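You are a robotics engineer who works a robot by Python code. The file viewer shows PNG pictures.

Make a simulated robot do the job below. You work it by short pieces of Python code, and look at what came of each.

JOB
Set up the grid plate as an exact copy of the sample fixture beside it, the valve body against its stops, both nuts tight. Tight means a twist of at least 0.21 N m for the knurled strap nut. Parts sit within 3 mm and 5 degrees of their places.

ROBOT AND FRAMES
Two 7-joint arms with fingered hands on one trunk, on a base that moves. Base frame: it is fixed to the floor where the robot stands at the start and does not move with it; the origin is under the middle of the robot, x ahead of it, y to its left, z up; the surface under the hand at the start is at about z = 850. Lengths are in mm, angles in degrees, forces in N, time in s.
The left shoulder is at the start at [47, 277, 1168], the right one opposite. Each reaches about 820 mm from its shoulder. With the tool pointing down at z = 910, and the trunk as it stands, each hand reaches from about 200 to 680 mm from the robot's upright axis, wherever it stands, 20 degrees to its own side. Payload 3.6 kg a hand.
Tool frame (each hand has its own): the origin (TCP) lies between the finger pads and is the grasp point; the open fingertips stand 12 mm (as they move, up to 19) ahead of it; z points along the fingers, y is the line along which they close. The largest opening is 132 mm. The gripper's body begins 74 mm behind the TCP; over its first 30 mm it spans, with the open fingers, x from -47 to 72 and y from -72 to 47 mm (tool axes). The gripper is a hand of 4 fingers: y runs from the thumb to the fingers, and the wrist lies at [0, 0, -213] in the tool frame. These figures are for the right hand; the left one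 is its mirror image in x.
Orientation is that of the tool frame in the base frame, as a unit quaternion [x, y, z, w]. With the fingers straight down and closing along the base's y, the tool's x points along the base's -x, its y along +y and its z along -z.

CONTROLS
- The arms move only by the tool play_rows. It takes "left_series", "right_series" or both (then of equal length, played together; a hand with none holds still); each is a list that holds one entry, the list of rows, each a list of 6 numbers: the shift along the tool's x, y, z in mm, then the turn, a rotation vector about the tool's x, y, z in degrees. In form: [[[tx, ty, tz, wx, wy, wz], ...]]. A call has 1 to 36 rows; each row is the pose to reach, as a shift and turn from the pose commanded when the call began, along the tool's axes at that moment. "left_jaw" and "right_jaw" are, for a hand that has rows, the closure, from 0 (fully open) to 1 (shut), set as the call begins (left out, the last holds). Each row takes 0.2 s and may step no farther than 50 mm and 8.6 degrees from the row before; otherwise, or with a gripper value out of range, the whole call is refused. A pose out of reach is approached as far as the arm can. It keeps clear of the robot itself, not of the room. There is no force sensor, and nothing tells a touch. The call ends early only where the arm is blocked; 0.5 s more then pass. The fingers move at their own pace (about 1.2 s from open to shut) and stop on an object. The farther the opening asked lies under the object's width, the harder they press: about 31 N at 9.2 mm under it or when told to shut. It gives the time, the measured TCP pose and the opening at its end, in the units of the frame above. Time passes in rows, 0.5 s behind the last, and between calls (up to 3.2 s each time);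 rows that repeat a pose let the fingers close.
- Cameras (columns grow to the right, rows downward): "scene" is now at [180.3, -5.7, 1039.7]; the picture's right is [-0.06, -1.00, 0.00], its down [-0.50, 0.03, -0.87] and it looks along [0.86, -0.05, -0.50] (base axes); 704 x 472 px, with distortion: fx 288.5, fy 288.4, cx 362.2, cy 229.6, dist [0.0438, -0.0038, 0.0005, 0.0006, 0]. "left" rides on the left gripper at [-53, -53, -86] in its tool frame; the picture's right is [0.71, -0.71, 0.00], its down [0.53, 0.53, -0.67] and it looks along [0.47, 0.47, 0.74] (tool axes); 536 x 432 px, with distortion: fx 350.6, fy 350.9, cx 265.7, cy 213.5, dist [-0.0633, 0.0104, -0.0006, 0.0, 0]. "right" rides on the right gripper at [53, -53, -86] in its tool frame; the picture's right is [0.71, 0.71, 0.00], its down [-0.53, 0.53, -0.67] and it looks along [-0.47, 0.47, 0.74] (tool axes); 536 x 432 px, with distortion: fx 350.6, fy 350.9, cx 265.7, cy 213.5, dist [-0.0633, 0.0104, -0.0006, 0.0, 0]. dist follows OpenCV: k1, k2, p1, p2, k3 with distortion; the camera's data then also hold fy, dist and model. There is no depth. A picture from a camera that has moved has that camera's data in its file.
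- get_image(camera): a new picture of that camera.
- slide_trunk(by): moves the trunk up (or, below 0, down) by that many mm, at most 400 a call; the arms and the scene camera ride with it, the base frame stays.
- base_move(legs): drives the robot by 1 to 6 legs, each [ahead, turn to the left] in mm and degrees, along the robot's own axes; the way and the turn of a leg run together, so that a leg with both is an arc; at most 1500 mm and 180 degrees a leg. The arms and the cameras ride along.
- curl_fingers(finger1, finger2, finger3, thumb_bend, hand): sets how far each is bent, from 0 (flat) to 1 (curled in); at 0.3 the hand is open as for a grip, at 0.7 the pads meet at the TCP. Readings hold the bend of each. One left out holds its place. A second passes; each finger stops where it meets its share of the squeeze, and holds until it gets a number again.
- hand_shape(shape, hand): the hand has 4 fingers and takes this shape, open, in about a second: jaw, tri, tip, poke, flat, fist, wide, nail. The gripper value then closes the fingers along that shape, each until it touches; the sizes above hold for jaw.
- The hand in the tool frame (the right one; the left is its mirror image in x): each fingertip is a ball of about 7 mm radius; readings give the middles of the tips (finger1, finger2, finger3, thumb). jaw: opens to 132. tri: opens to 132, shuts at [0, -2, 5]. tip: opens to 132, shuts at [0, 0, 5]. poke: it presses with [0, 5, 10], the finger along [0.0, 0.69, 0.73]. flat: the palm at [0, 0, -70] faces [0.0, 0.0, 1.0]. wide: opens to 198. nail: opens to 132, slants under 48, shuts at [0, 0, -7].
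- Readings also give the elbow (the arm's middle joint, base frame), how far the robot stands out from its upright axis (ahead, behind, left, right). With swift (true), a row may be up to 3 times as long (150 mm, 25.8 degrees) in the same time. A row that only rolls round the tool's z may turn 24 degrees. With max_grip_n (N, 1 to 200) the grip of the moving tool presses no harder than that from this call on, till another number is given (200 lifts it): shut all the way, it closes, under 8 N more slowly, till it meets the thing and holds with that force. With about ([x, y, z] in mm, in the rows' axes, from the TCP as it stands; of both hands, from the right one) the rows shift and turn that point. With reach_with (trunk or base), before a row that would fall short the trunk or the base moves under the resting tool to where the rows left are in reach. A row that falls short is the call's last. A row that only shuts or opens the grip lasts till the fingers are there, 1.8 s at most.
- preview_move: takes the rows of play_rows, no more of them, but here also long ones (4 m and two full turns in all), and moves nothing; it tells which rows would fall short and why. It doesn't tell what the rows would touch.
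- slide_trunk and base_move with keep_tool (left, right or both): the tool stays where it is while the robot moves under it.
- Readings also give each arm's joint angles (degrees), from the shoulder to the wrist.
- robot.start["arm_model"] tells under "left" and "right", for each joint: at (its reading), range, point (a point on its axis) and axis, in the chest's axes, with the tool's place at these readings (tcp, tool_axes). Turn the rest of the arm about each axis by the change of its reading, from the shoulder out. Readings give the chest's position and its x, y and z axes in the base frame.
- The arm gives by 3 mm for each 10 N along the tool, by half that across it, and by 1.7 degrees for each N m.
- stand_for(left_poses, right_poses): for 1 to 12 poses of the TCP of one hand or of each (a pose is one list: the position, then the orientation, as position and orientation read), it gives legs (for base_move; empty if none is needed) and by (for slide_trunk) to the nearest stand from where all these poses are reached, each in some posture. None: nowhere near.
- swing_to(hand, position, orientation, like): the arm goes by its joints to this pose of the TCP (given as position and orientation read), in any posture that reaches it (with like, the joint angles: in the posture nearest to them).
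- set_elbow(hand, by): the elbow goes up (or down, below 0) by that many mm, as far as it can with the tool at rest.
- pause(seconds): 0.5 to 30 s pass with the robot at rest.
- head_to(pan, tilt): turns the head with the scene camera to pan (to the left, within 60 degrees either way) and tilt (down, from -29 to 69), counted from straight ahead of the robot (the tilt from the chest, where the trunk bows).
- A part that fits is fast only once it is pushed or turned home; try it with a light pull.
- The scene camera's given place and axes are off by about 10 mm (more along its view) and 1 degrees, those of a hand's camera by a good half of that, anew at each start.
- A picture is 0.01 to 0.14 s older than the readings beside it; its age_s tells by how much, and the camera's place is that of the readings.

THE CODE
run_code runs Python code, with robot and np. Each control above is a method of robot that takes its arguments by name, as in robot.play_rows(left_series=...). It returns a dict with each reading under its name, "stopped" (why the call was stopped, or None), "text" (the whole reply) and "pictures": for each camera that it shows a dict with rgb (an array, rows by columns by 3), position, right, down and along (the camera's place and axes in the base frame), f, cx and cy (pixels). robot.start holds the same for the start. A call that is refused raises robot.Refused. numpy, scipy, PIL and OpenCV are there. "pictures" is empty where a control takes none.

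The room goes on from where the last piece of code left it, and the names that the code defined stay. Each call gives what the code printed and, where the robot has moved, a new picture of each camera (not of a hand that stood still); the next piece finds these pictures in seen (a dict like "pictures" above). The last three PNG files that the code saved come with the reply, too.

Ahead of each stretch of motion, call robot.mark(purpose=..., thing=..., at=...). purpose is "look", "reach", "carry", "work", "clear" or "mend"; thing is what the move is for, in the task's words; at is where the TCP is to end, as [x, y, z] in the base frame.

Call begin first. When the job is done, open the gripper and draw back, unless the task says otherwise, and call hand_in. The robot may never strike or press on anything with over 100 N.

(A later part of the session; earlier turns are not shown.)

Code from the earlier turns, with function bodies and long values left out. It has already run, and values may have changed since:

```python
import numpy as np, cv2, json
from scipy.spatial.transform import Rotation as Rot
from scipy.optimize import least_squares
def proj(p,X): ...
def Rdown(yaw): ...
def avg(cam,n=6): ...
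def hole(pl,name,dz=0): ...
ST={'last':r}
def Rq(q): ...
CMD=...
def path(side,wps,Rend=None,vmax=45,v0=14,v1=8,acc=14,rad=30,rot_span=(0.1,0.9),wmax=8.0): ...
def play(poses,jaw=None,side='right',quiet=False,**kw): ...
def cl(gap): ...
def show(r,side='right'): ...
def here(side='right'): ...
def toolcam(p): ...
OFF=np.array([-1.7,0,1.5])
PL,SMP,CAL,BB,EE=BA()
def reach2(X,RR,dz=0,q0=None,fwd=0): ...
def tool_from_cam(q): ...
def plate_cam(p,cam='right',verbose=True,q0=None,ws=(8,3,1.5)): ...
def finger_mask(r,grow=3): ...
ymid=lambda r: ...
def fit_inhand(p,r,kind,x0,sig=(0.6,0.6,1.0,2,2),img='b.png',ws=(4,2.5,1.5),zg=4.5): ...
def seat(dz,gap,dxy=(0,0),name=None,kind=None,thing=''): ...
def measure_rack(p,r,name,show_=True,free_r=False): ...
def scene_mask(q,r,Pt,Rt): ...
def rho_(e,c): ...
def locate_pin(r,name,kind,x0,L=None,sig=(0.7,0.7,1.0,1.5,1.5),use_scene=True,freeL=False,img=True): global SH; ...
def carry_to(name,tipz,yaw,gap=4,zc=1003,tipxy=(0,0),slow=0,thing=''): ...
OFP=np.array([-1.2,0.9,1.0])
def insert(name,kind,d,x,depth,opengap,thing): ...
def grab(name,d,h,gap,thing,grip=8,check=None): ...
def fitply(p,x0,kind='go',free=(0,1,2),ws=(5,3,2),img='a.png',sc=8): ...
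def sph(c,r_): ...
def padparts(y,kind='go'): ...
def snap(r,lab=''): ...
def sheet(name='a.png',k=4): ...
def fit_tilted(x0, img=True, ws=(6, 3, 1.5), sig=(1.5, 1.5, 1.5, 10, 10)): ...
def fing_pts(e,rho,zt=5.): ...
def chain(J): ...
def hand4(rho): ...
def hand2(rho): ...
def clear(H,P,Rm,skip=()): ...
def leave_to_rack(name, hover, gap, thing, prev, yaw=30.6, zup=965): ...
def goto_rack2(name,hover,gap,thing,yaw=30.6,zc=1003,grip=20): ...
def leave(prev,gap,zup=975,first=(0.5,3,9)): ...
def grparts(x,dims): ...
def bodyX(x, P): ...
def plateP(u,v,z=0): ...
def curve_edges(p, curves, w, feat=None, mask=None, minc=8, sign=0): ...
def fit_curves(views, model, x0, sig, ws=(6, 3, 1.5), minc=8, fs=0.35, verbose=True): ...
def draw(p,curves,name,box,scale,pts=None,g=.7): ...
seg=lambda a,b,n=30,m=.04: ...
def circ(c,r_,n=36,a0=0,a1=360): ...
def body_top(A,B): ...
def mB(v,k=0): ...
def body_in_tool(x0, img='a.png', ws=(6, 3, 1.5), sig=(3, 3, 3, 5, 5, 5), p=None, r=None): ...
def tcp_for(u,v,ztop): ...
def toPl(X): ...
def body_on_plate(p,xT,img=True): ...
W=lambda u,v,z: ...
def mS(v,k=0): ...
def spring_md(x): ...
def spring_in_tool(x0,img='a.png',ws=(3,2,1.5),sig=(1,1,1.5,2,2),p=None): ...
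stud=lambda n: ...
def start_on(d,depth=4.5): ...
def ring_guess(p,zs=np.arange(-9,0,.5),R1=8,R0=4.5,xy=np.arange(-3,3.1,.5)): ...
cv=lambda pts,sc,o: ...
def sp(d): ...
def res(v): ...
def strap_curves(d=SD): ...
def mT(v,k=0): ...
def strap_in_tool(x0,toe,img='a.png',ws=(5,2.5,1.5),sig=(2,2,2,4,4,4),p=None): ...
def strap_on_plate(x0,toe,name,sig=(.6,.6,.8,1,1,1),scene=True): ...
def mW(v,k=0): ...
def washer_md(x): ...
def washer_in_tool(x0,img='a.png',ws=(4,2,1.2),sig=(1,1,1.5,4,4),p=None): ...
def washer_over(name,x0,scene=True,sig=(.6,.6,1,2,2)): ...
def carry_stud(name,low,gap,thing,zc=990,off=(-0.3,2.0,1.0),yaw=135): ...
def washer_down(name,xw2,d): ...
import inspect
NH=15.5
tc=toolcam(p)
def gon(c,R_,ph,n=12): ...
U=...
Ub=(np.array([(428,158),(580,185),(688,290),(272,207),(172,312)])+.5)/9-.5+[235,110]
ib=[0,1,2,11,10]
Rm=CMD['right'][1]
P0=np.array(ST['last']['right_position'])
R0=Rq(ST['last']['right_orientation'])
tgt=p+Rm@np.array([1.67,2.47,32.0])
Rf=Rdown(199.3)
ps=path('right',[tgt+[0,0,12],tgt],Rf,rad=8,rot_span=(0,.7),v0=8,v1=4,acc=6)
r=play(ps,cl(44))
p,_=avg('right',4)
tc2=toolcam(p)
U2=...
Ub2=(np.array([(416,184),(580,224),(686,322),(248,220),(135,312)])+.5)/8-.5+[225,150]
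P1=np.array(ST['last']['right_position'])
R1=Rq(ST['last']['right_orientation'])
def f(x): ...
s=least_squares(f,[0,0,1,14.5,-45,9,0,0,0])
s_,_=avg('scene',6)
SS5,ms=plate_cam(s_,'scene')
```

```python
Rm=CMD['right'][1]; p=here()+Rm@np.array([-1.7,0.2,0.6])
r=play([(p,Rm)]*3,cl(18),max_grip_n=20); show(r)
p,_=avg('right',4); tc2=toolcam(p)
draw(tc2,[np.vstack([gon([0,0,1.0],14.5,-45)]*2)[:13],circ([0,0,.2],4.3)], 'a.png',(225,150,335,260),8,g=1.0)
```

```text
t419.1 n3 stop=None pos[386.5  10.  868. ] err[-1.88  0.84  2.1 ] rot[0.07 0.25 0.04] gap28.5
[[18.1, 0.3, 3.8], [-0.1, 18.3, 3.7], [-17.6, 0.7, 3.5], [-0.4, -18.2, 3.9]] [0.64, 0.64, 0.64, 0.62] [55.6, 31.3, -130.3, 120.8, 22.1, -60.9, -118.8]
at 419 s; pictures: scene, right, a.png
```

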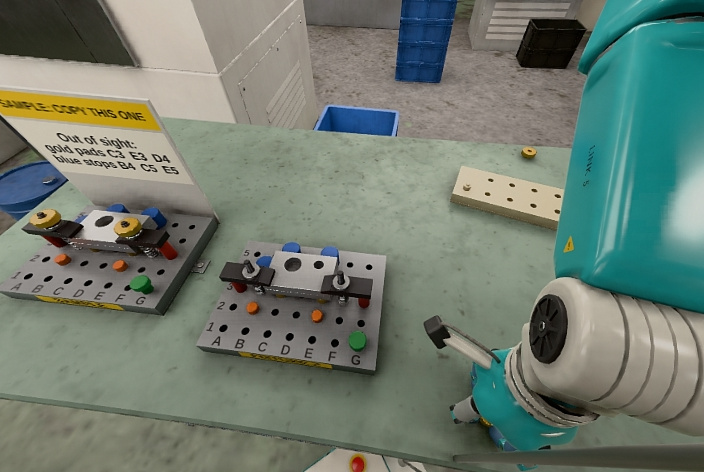

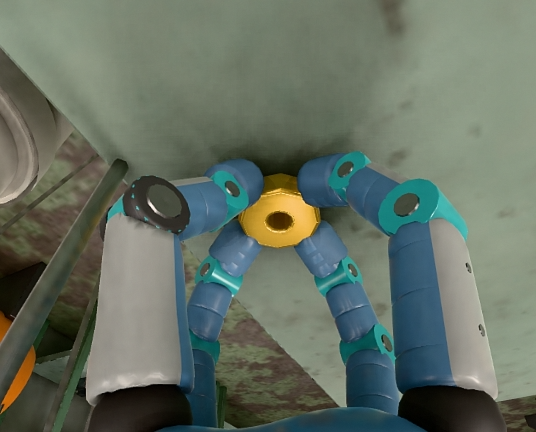

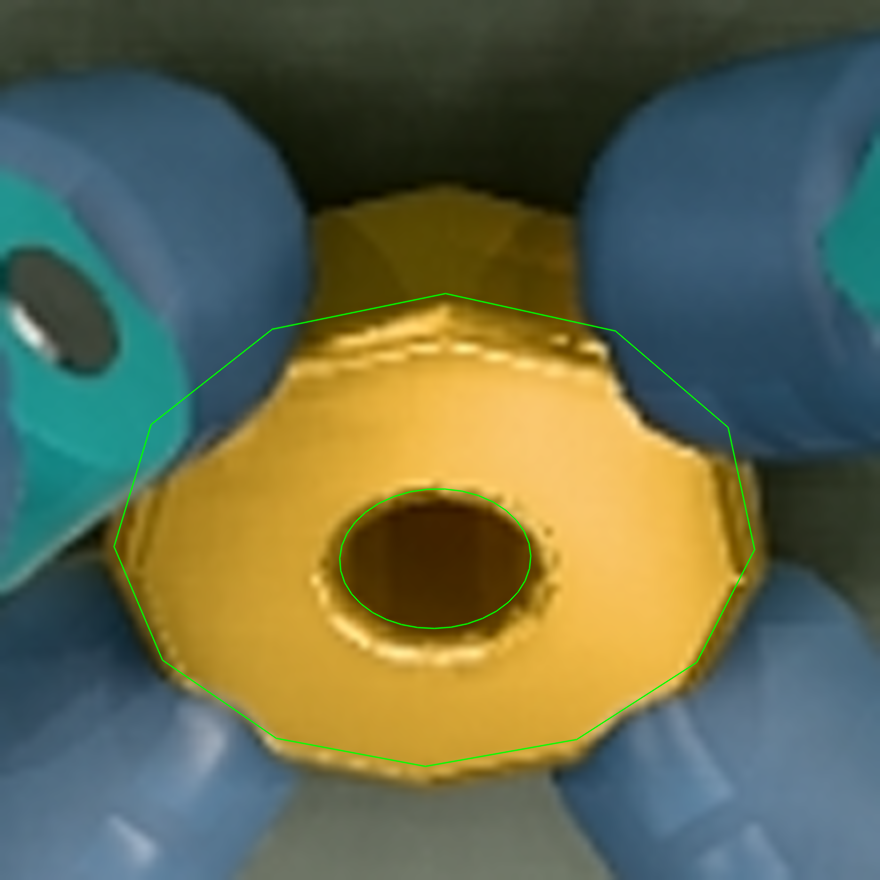

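```python
print(reach2(hole(PL,'F3',90),Rdown(210.84)))
r=carry_stud('F3',[0,0,15],5,'knurled strap nut',zc=985,off=(0.3,1.5,0.7),yaw=210); show(r)
def nut_md(x):
    # x: top centre (3), tilt x,y (deg), phase, R ; tool frame (z down)
    Rr=Rot.from_rotvec(np.radians([x[3],x[4],0])).as_matrix(); c=np.array(x[:3]); R_=x[6]
    G=gon([0,0,.8],R_,x[5]); Gb=gon([0,0,9.4],R_,x[5])
    cs=[seg(G[i],G[(i+1)%12]) for i in (2,3,4,5,6,7,8,9)]+[seg(Gb[i],Gb[(i+1)%12]) for i in (10,11,0,1)]
    return [c+k@Rr.T for k in cs]
p,_=avg('right',3); tc2=toolcam(p); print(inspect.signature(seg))
draw(tc2,nut_md([0,0,-.7,0,0,-45,14.9]), 'a.png',(225,130,335,260),7,g=1.0)
```

```text
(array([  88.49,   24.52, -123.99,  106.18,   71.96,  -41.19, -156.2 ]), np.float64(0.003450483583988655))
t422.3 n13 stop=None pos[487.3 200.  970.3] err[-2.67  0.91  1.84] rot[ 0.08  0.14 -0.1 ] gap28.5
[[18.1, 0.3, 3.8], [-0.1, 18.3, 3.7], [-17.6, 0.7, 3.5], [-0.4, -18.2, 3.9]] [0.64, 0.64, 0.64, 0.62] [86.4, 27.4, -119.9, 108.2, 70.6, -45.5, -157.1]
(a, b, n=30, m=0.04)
at 422 s; pictures: scene, right, a.png
```

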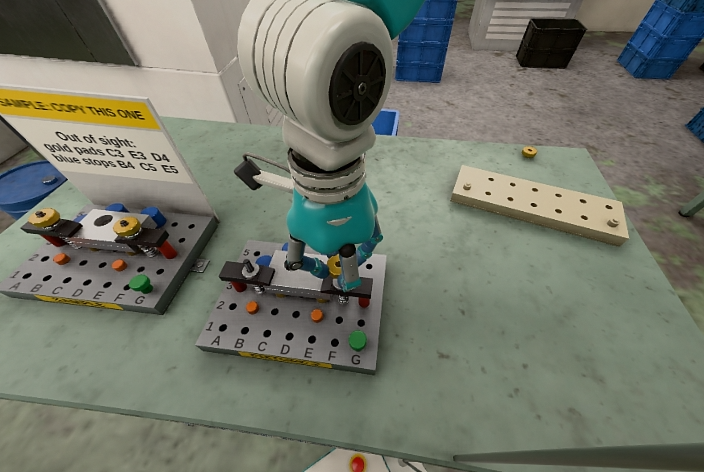

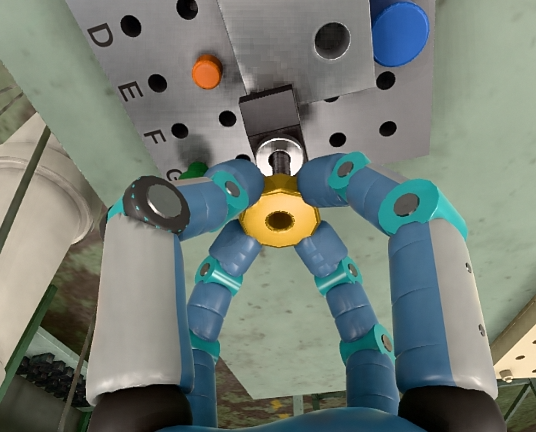

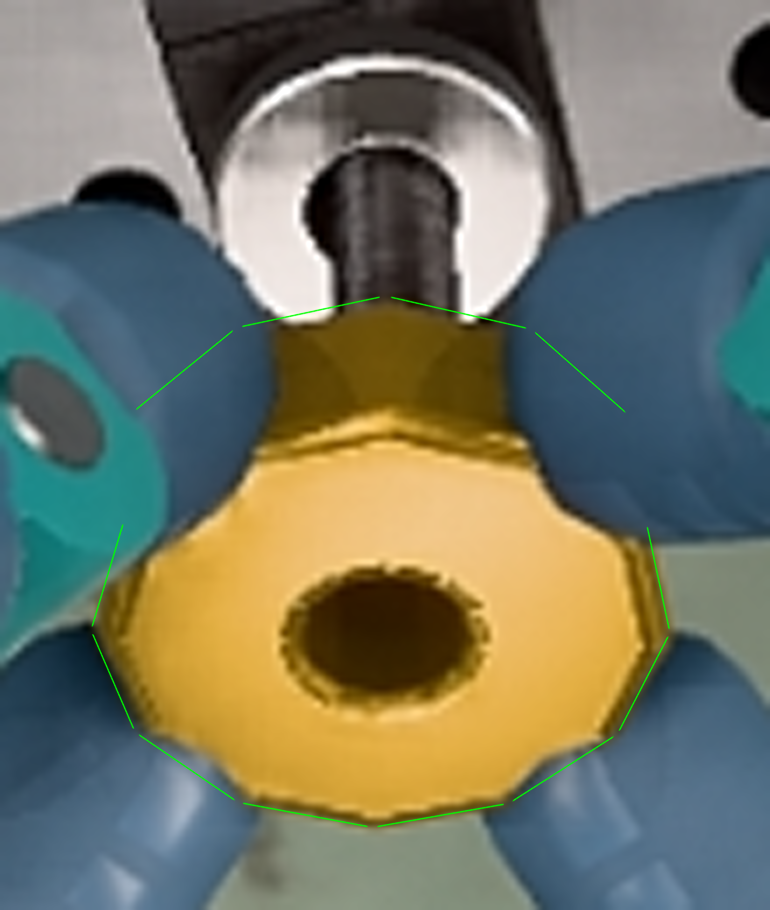

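```python
def nut_in_tool(x0,p,sig=(.3,.3,1.5,2,2,3,.3),ws=(2.5,1.5)):
    tc=toolcam(p); t=ST['last']['right_fingertips']; fm=finger_mask({'right_fingertips':[t[0],t[3]]},1)
    x,D=fit_curves([(tc,fm)],lambda x,k:nut_md(x),x0,sig,ws=ws,minc=6); return x
def nut_over(name,x0,scene=True,**kw):
    p,_=avg('right',3); x=nut_in_tool(x0,p,**kw); q,m=plate_cam(p); Pt,Rt=tool_from_cam(q)
    Rr=Rot.from_rotvec(np.radians([x[3],x[4],0])).as_matrix(); top=Pt+Rt@x[:3]; ax=Rt@Rr[:,2]; bot=top+ax*NH; d=bot-hole(PL,name,74)
    print(m,'bottom-stud top',d,'top above plate',(top-hole(PL,name,0)),'axis',ax,'tool-cmd',Pt-here())
    draw(q,[Pt+c@Rt.T for c in nut_md(x)]+stud(name),'a.png',(225,130,335,260),7,g=.9)
    if scene:
        s_,_=avg('scene',4); qs,ms=plate_cam(s_,'scene'); u=proj(qs,top).astype(int)
        draw(qs,[circ(top+ax*.8,14.7),circ(top+ax*9.3,14.7)]+stud(name),'b.png',(u[0]-25,u[1]-20,u[0]+25,u[1]+35),14,g=.9)
    return x,d
XN,d=nut_over('F3',[0,0,-.7,0,0,-45,14.9])
```

```text
fit [  0.02   0.25  -0.6    1.59   2.94 -45.98  14.79] n [220] med 0.26
9 holes med 0.08 cam corr [-0.36 -1.54 -1.73 -0.02  0.01  0.03] bias 0.14
['D1', 'D2', 'E1', 'F1', 'F2', 'F5', 'G2', 'G4', 'G5'] bottom-stud top [-0.81  1.84  5.93] top above plate [-1.24  1.05 95.4 ] axis [ 0.03  0.05 -1.  ] tool-cmd [-1.09  2.75  1.5 ]
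14 holes med 0.06 cam corr [ 0.6   0.3  -0.44  0.01 -0.04 -0.02] bias -0.04
at 422 s; pictures: a.png, b.png
```

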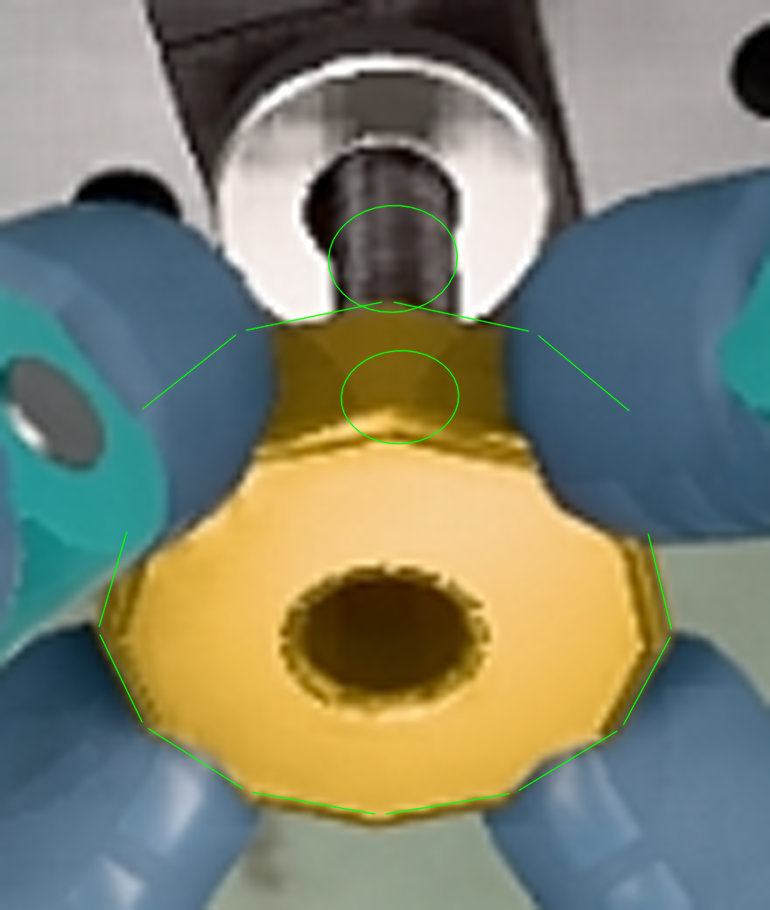

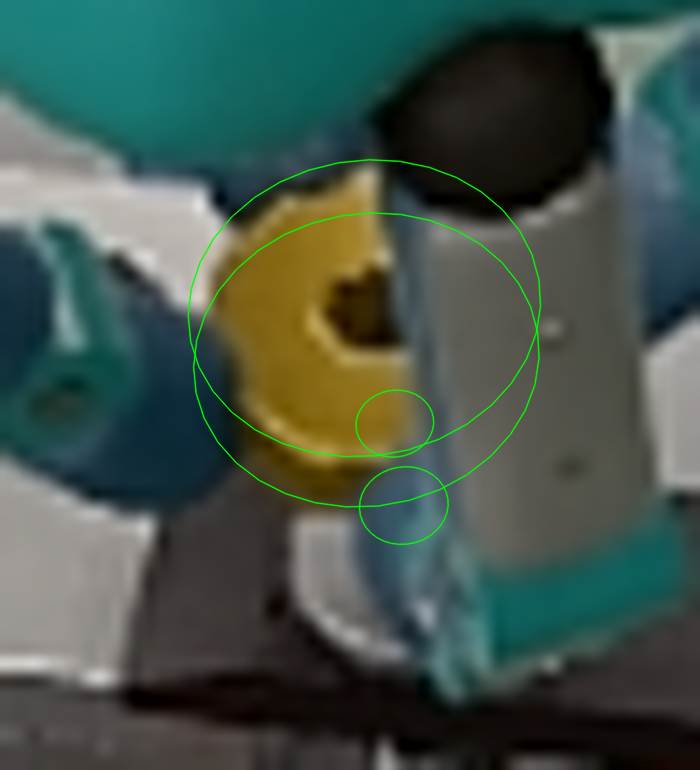

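```python
d=np.array([-1.4,0.9,6.3])
robot.mark(purpose="carry",thing="knurled strap nut",at=(here()-d-[0,0,3]).tolist())
r=start_on(d,3.2); show(r)
def nut_state(name,x=None,scene=True,R_=14.9):
    p,_=avg('right',3); q,m=plate_cam(p,verbose=False); Pt,Rt=tool_from_cam(q)
    print(len(m),'tool over hole',Pt-hole(PL,name,0),'tool-cmd',Pt-here())
    x=[0,0,-.7,0,0,-45,R_] if x is None else x
    draw(q,[Pt+c@Rt.T for c in nut_md(x)]+stud(name),'a.png',(225,130,335,260),7,g=.9)
    if scene:
        top=Pt+Rt@x[:3]; s_,_=avg('scene',4); qs,ms=plate_cam(s_,'scene',verbose=False); u=proj(qs,top).astype(int)
        draw(qs,[circ(top-[0,0,.8],14.7),circ(top-[0,0,9.3],14.7)]+stud(name),'b.png',(u[0]-25,u[1]-20,u[0]+25,u[1]+35),14,g=.9)
    return q,Pt,Rt
q,Pt,Rt=nut_state('F3')
```

```text
t423.8 n5 stop=None pos[489.8 198.9 961.4] err[-1.57  0.71  2.44] rot[ 0.08  0.14 -0.1 ] gap28.6
[[18.1, 0.3, 3.8], [-0.1, 18.3, 3.7], [-17.6, 0.7, 3.5], [-0.4, -18.2, 3.9]] [0.64, 0.64, 0.64, 0.62] [85.2, 26.9, -120.4, 106.9, 69.8, -45.0, -157.3]
8 tool over hole [ 0.17  0.53 85.38] tool-cmd [-0.93  2.93  1.58]
at 424 s; pictures: scene, right, a.png, b.png
```

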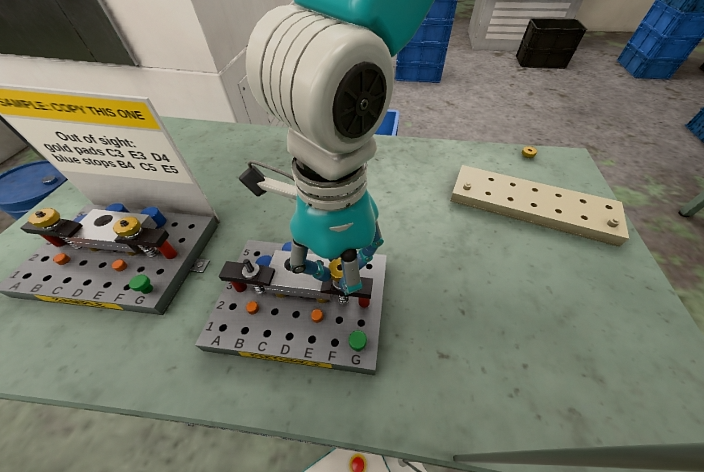

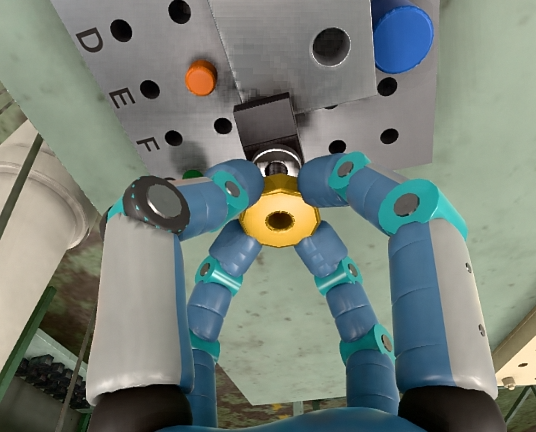

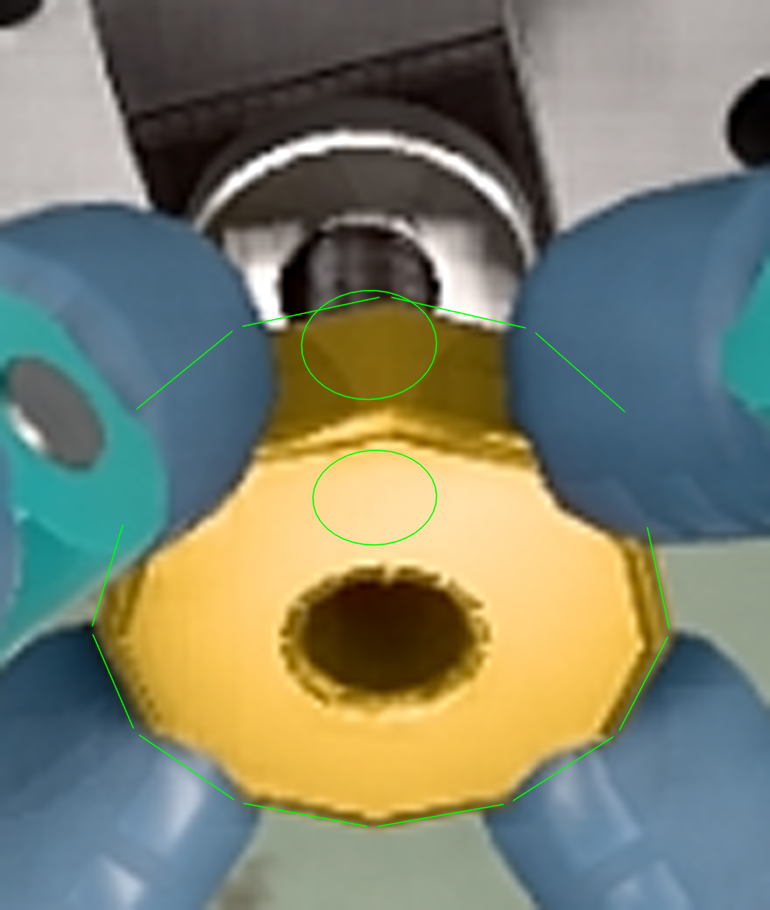

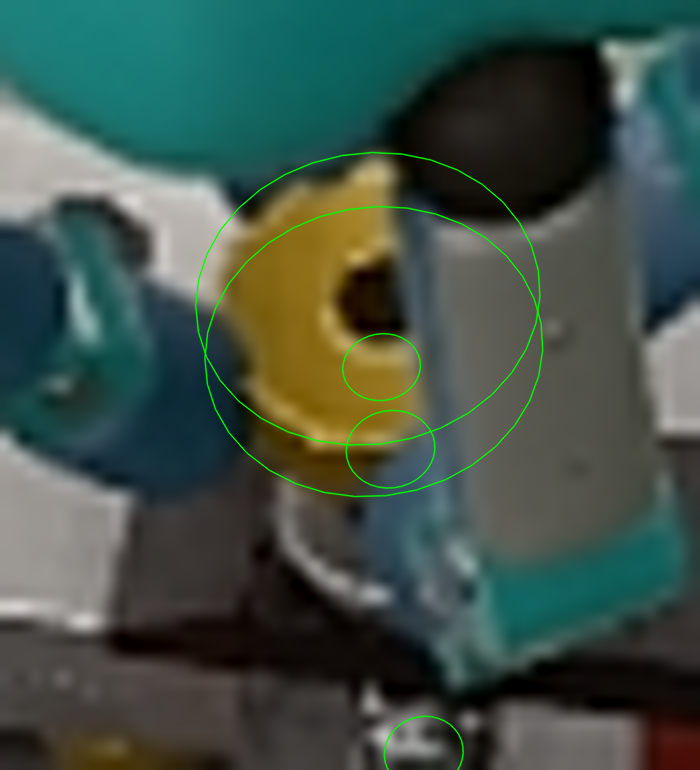

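```python
Rm=CMD['right'][1]; p=here()
r=play([(p+[0,0,-1.5],Rm),(p+[0,0,-3],Rm)]); show(r)
q,Pt,Rt=nut_state('F3')
```

```text
t424.7 n2 stop=None pos[490.2 200.2 957. ] err[-1.17  2.01  1.04] rot[ 0.19  0.17 -0.1 ] gap28.6
[[18.1, 0.3, 3.8], [-0.1, 18.3, 3.7], [-17.6, 0.7, 3.5], [-0.4, -18.2, 3.9]] [0.64, 0.64, 0.64, 0.62] [84.8, 26.7, -120.6, 106.5, 69.5, -44.9, -157.2]
8 tool over hole [-0.14  0.43 82.22] tool-cmd [-1.24  2.83  1.42]
at 425 s; pictures: scene, right, a.png, b.png
```

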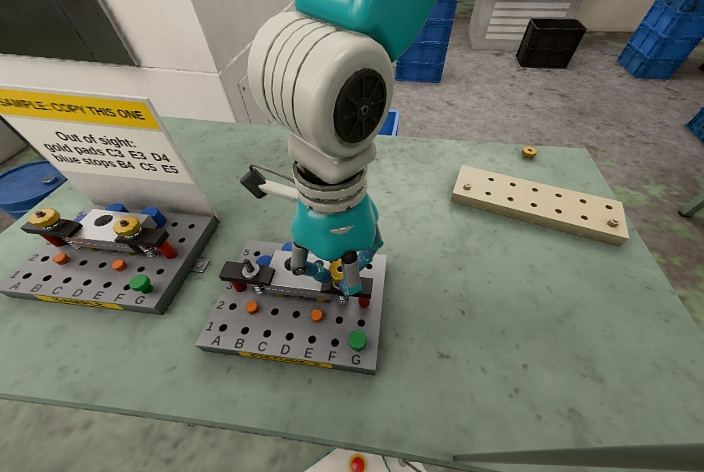

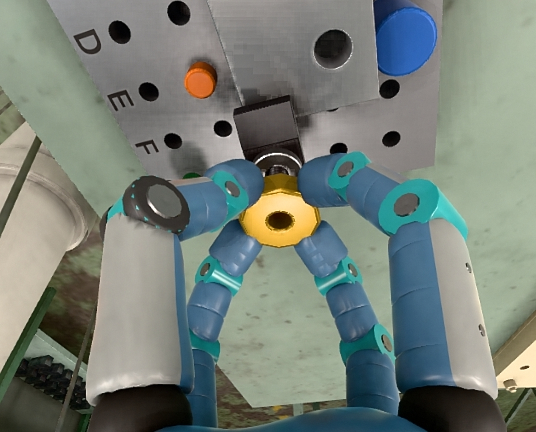

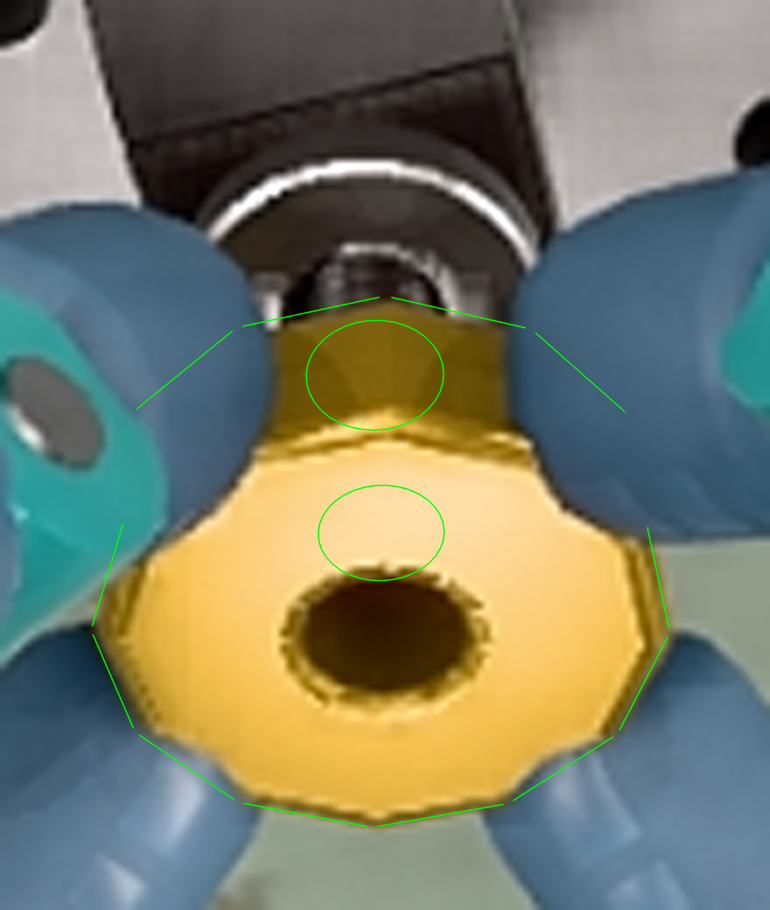

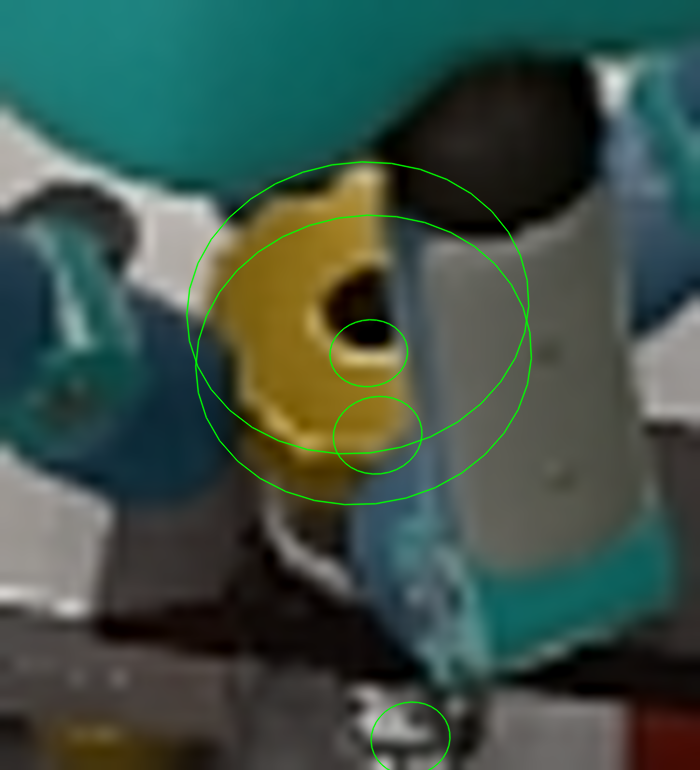

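```python
for k in range(3):
    Rm=CMD['right'][1]; p=here()
    r=play([(p+[0,0,-2],Rm),(p+[0,0,-4],Rm)]); show(r)
    q,Pt,Rt=nut_state('F3')
    if (Pt-here())[2]>2.1 or min(t[2] for t in r['right_fingertips'])<3.2: break
```

```text
t425.6 n2 stop=None pos[489.8 197.6 952. ] err[-1.57 -0.59  0.04] rot[ 0.08  0.14 -0.1 ] gap28.6
[[18.1, 0.3, 3.8], [-0.1, 18.3, 3.7], [-17.6, 0.7, 3.5], [-0.4, -18.2, 3.9]] [0.64, 0.64, 0.64, 0.62] [84.2, 26.3, -120.7, 105.8, 69.1, -44.7, -157.2]
7 tool over hole [-0.24  0.47 77.42] tool-cmd [-1.34  2.87  0.62]
t426.5 n2 stop=None pos[490.8 199.4 948.7] err[-0.57  1.21  0.74] rot[ 0.19  0.17 -0.1 ] gap28.6
[[18.1, 0.3, 3.8], [-0.1, 18.3, 3.7], [-17.6, 0.7, 3.5], [-0.4, -18.2, 3.9]] [0.64, 0.64, 0.64, 0.62] [83.8, 26.1, -120.8, 105.3, 68.9, -44.5, -157.4]
7 tool over hole [-0.09  0.94 74.31] tool-cmd [-1.19  3.34  1.51]
t427.4 n2 stop=None pos[489.  199.5 948.6] err[-2.37  1.31  4.64] rot[ 0.22  0.06 -0.1 ] gap28.6
[[18.1, 0.3, 3.8], [-0.1, 18.3, 3.7], [-17.6, 0.7, 3.5], [-0.4, -18.2, 3.9]] [0.64, 0.64, 0.64, 0.62] [83.7, 26.0, -120.9, 105.1, 68.7, -44.4, -157.3]
7 tool over hole [-0.2   1.05 73.45] tool-cmd [-1.3   3.45  4.65]
at 427 s; pictures: scene, right, a.png, b.png
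```

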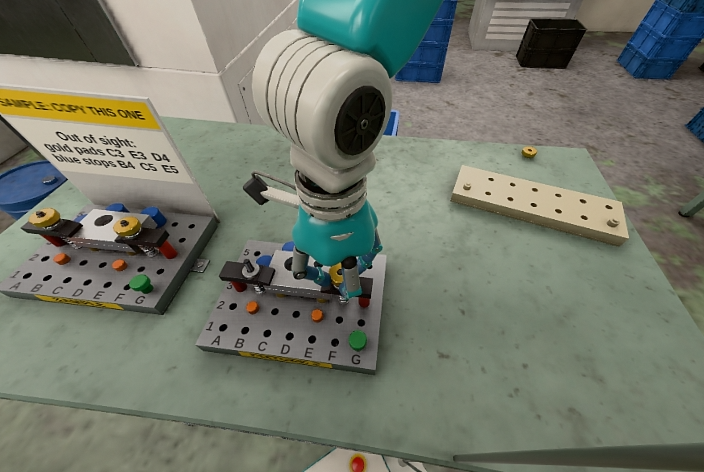

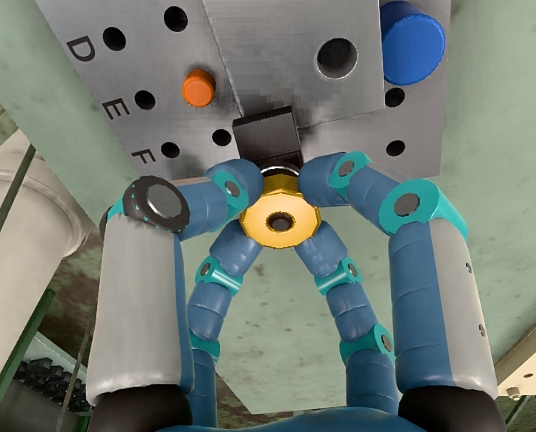

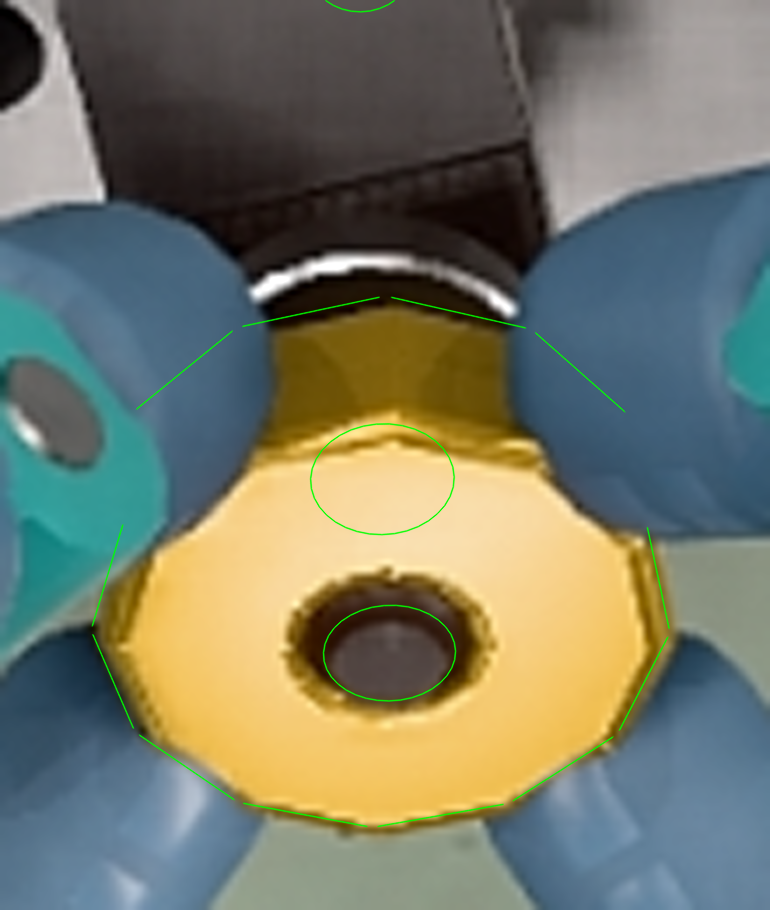

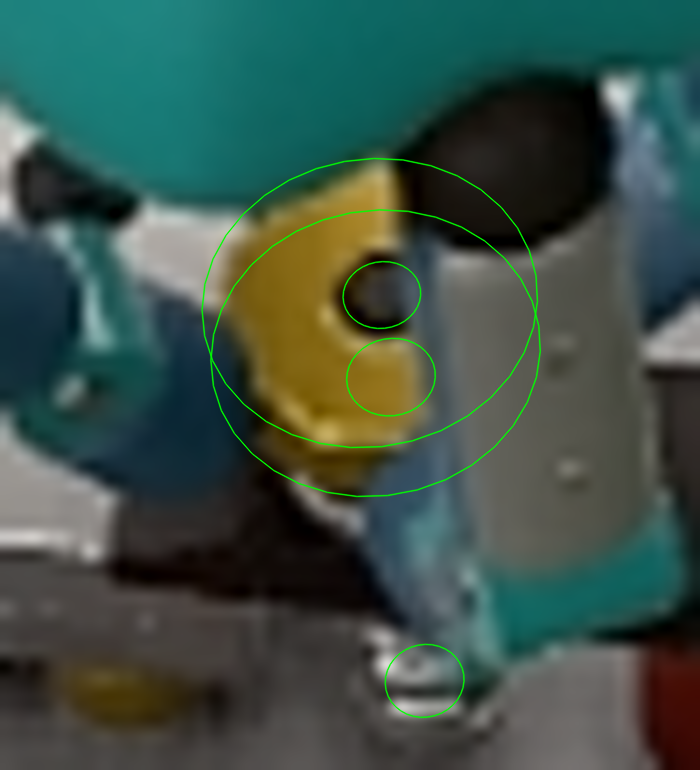

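```python
def yaw_now():
    Rm=CMD['right'][1]; R0=Rdown(0); return np.degrees(Rot.from_matrix(Rm@R0.T).as_rotvec()[2])
def roll(deg,jaw=None,step=23.5,pre=0,post=0,ease=True,dp=(0,0,0),**kw):
    p=here(); Rm=CMD['right'][1]; a=abs(deg)
    n=1
    while True:
        w=np.ones(n)
        if ease and n>=4: w[0]=w[-1]=.55
        w=w/w.sum()*a
        if w.max()<=step: break
        n+=1
    cs=np.cumsum(w)*np.sign(deg); dp=np.array(dp,float)
    ps=[(p,Rm)]*pre+[(p+dp*c/deg,Rm@Rot.from_rotvec([0,0,np.radians(c)]).as_matrix()) for c in cs]
    ps+=[ps[-1]]*post
    rows=[[0.]*6]*pre+[[*map(float,Rm.T@dp*c/deg),0.,0.,float(c)] for c in cs]; rows+=[rows[-1]]*post
    a_={'right_series':[rows]}
    if jaw is not None: a_['right_jaw']=float(jaw)
    r=robot.play_rows(**a_,**kw); ST['last']=r; CMD['right']=[ps[-1][0].copy(),ps[-1][1]]
    Pm=np.array(r['right_position']); Rr=Rq(r['right_orientation'])
    print(f"t{r['time']} n{len(rows)} stop={r['stopped']} err{Pm-here()} rot{np.degrees(Rot.from_matrix(Rr@CMD['right'][1].T).as_rotvec())} gap{r['right_finger_gap']} j7 {r['right_joint angles'][6]}")
    return r
for rows in ([[0,0,0.1*k,0,0,23.*k] for k in range(1,5)],):
    try: print(robot.preview_move(right_series=[rows])['text'][:300])
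    except Exception as e: print(e)
robot.mark(purpose="work",thing="knurled strap nut",at=here().tolist())
r=roll(165); show(r)
q,Pt,Rt=nut_state('F3')
```

```text
every row is in reach
right fingertips at the last pose, as now bent (base frame): [[498.0, 183.0, 940.0], [474.0, 190.0, 940.0], [481.0, 214.0, 940.0], [505.0, 207.0, 940.0]]
t429.5 n8 stop=None err[-0.67  1.01  4.14] rot[ 0.04 -0.11  0.31] gap28.6 j7 -7.8
[[18.1, 0.3, 3.8], [-0.1, 18.3, 3.7], [-17.6, 0.7, 3.5], [-0.4, -18.2, 3.9]] [0.64, 0.64, 0.64, 0.62] [58.7, 33.3, -92.4, 104.9, 57.9, -70.3, -7.8]
9 tool over hole [ 0.36 -1.07 72.72] tool-cmd [-0.74  1.33  3.92]
at 429 s; pictures: scene, right, a.png, b.png
```

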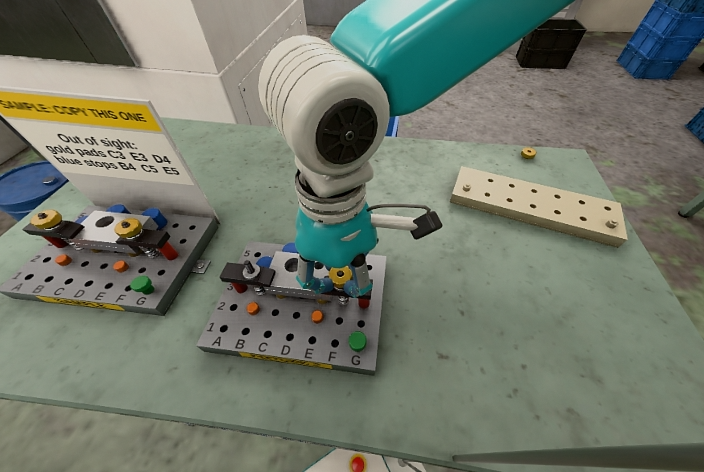

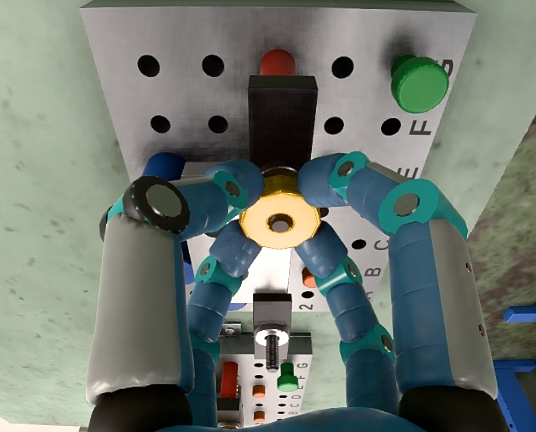

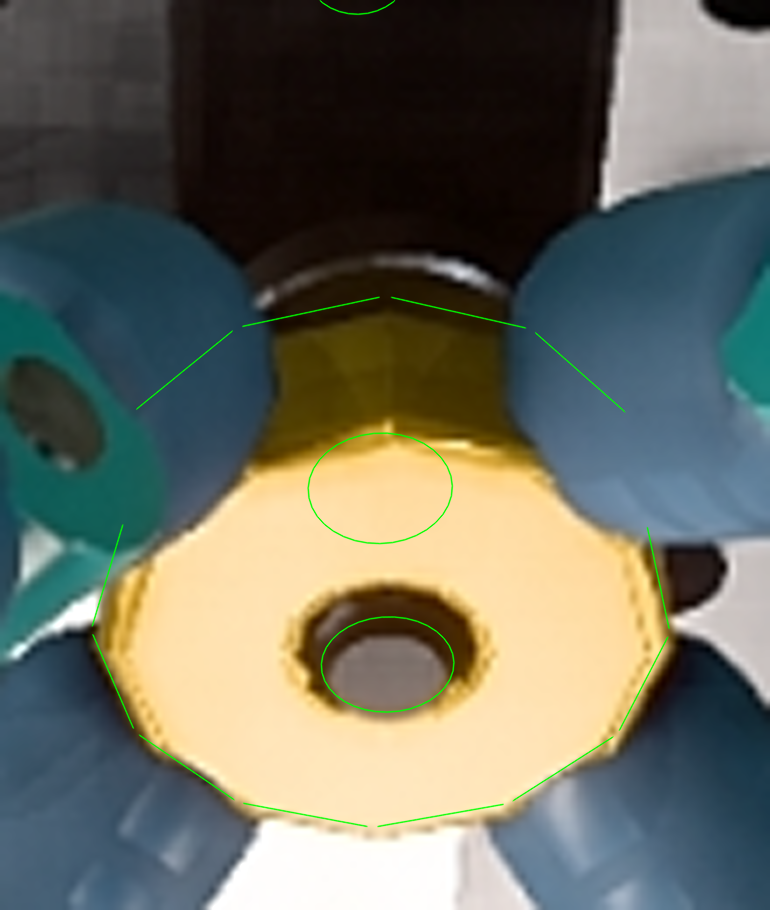

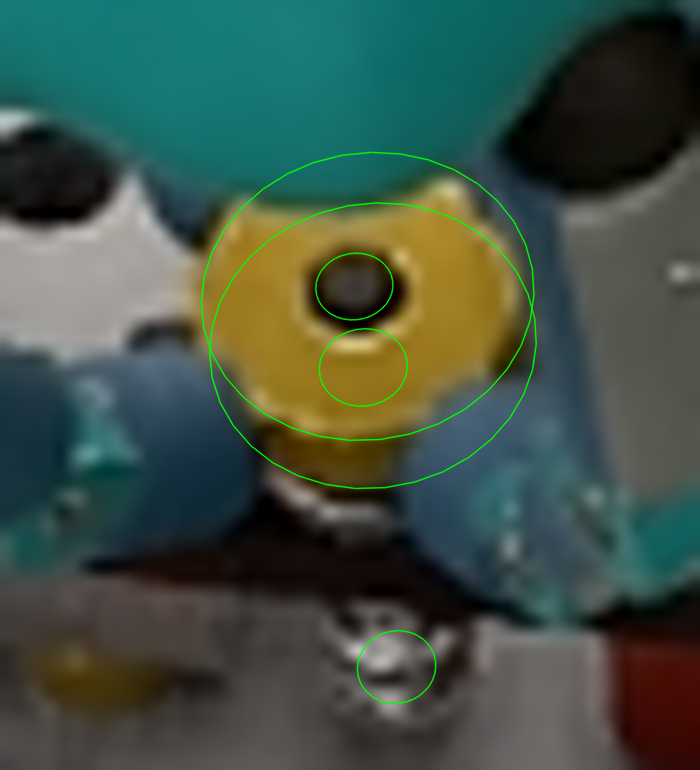

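```python
print(ST['last']['text'].split('right joints allow')[1][:70])
r=roll(180); show(r); print(r['text'].split('right joints allow')[1][:70])
def nut_on(name,z0,ph0=None,img=True,ws=(3,1.5,1.2)):
    p,_=avg('right',4); q,m=plate_cam(p,verbose=False); Pt,Rt=tool_from_cam(q); c=hole(PL,name,0)
    t=ST['last']['right_fingertips']; fm=finger_mask({'right_fingertips':t},1)
    az=np.degrees(np.arctan2(*(q['position']-c)[[1,0]]))
    def md(x,k=0):
        C=c+[x[2],x[3],x[0]]; G=gon(C-[0,0,.8],14.75,x[1]); Gb=gon(C-[0,0,9.2],14.75,x[1]); out=[]
        for i in range(12):
            a=(x0[1]+30*i+15-az+180)%360-180
            if abs(a)>75: out.append(seg(G[i],G[(i+1)%12],10))
            if abs(a)<60: out.append(seg(Gb[i],Gb[(i+1)%12],10))
        return out
    x0=[z0,az if ph0 is None else ph0,0,0]
    x,D=fit_curves([(q,fm)],md,x0,[2,8,.15,.15],ws=ws,minc=6,verbose=False)
    print(len(m),'holes; nut top %.2f phase %.1f (mod30 %.1f)'%(x[0],x[1],x[1]%30),x[2:],'tool over hole',Pt-c,'tool-cmd',Pt-here())
    if img: draw(q,md(x)+[circ(c+[0,0,74],3.1),circ(c+[x[2],x[3],x[0]],4.4)],'a.png',(225,150,335,260),8,D[0][1],g=1)
    return x,q
x,q=nut_on('F3',72.5)
```

```text
a turn about the tool's z of: [240.0, -200.0]
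trunk travel left (down
t431.8 n9 stop=None err[-2.77  1.11  3.84] rot[ 0.17  0.19 -0.05] gap28.6 j7 146.8
[[18.1, 0.3, 3.8], [-0.1, 18.3, 3.7], [-17.6, 0.7, 3.5], [-0.4, -18.2, 3.9]] [0.64, 0.64, 0.64, 0.62] [26.8, 23.1, -54.7, 104.2, 35.5, -98.0, 146.8]
 a turn about the tool's z of: [60.0, -360.0]
trunk travel left (down,
3 holes; nut top 72.89 phase 94.2 (mod30 4.2) [0.02 0.2 ] tool over hole [-0.34  0.87 72.13] tool-cmd [-1.44  3.27  3.33]
at 432 s; pictures: scene, right, a.png
```

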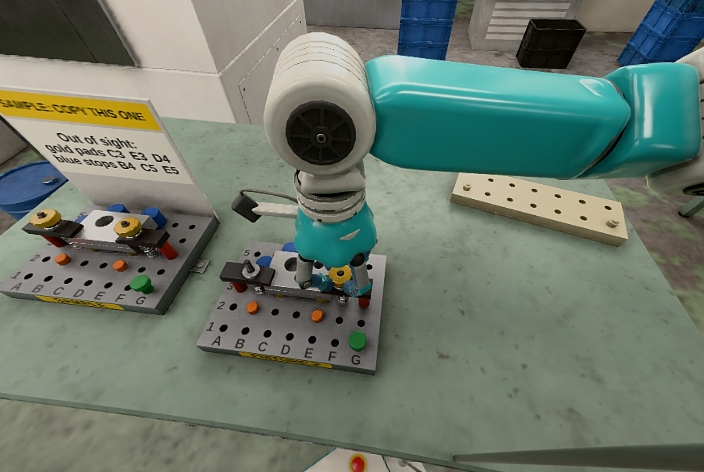

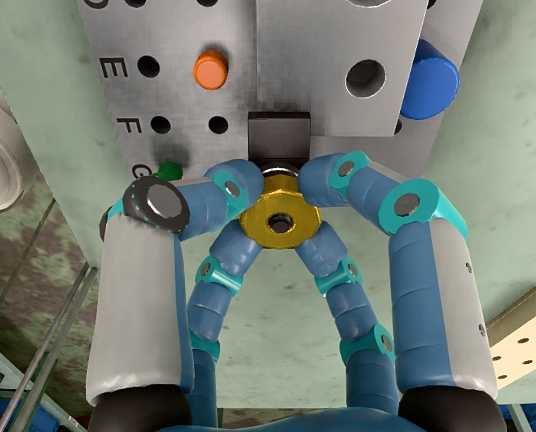

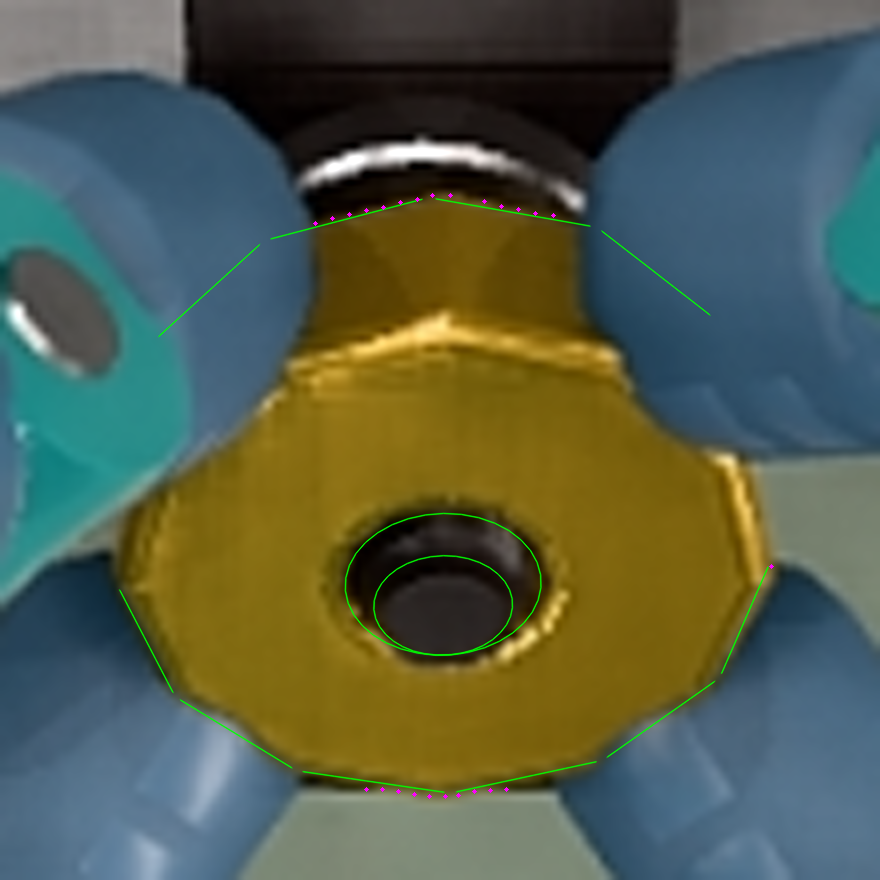

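```python
def rewind(deg,dp=(0,0,0),gap=42):
    try: return roll(-deg,cl(gap),pre=2,dp=dp)
    except robot.Refused as e:
        print('refused',e); return roll(-deg,cl(gap),pre=2,dp=dp,swift=True)
robot.mark(purpose="work",thing="knurled strap nut",at=(here()+[0,0.4,2]).tolist())
r=rewind(360,(0,0.4,2.0)); show(r)
x,q=nut_on('F3',72.6)
```

```text
t436.9 n19 stop=None err[-1.47  0.31  1.74] rot[ 0.06  0.15 -0.05] gap41.2 j7 -171.8
[[27.1, -0.4, 4.8], [0.1, 26.4, 4.9], [-27.0, 0.7, 4.5], [0.4, -27.3, 5.4]] [0.58, 0.58, 0.58, 0.58] [84.6, 24.8, -122.7, 104.3, 69.4, -42.6, -171.8]
3 holes; nut top 72.74 phase 91.8 (mod30 1.8) [0.05 0.26] tool over hole [ 0.26  0.72 72.01] tool-cmd [-0.84  2.72  1.21]
at 437 s; pictures: scene, right, a.png
```

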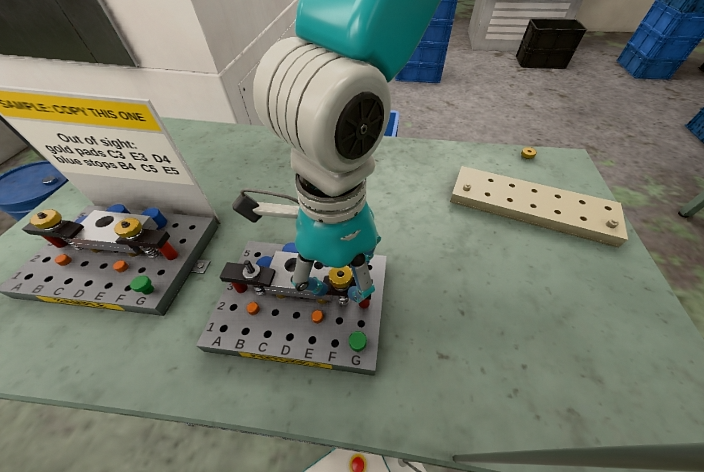

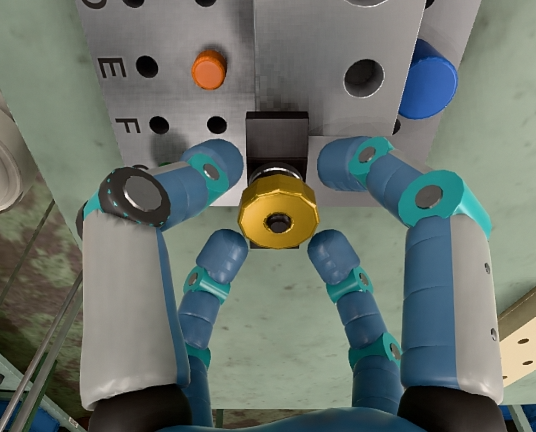

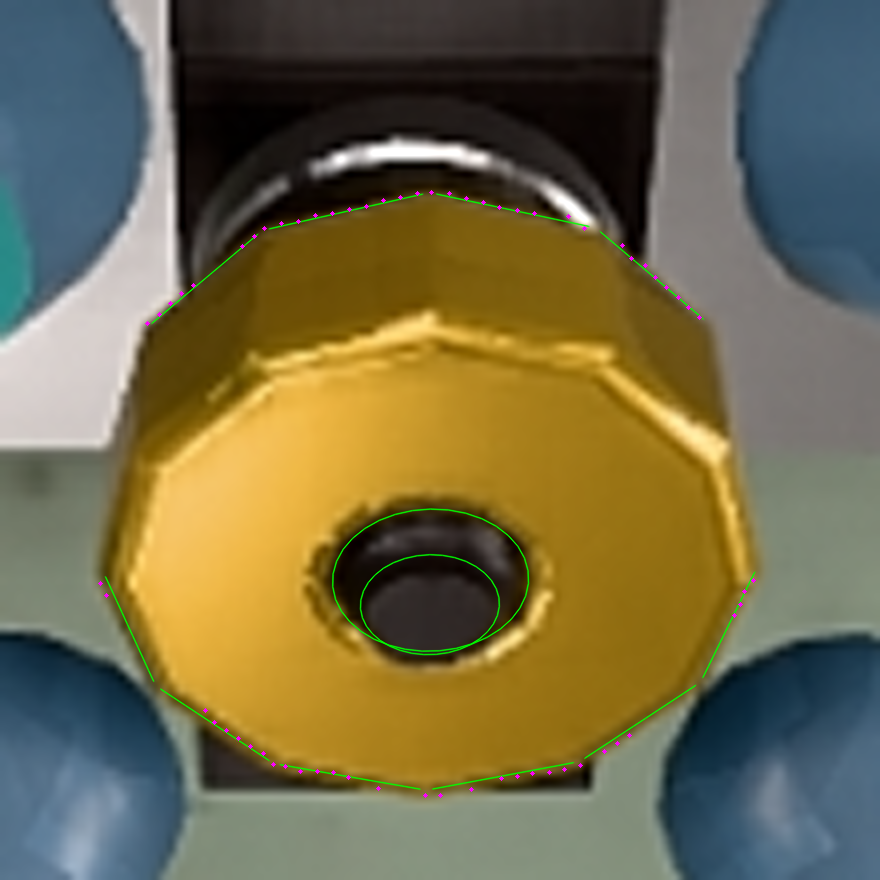

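```python
r=roll(390,cl(18),pre=3,dp=(0,0,-1.1),max_grip_n=20); show(r)
x,q=nut_on('F3',71.4)
```

```text
t442.1 n21 stop=None err[-2.17  0.11  0.64] rot[-0.11 -0.02 -0.21] gap26.7 j7 169.3
[[17.8, -0.3, 3.6], [0.1, 17.8, 3.8], [-18.7, 0.4, 3.7], [0.5, -17.7, 4.9]] [0.64, 0.64, 0.64, 0.62] [20.7, 18.0, -47.5, 103.7, 27.8, -102.2, 169.3]
8 holes; nut top 71.74 phase 64.2 (mod30 4.2) [0.06 0.14] tool over hole [ 0.06  0.41 70.  ] tool-cmd [-1.04  2.41  0.3 ]
at 442 s; pictures: scene, right, a.png
```

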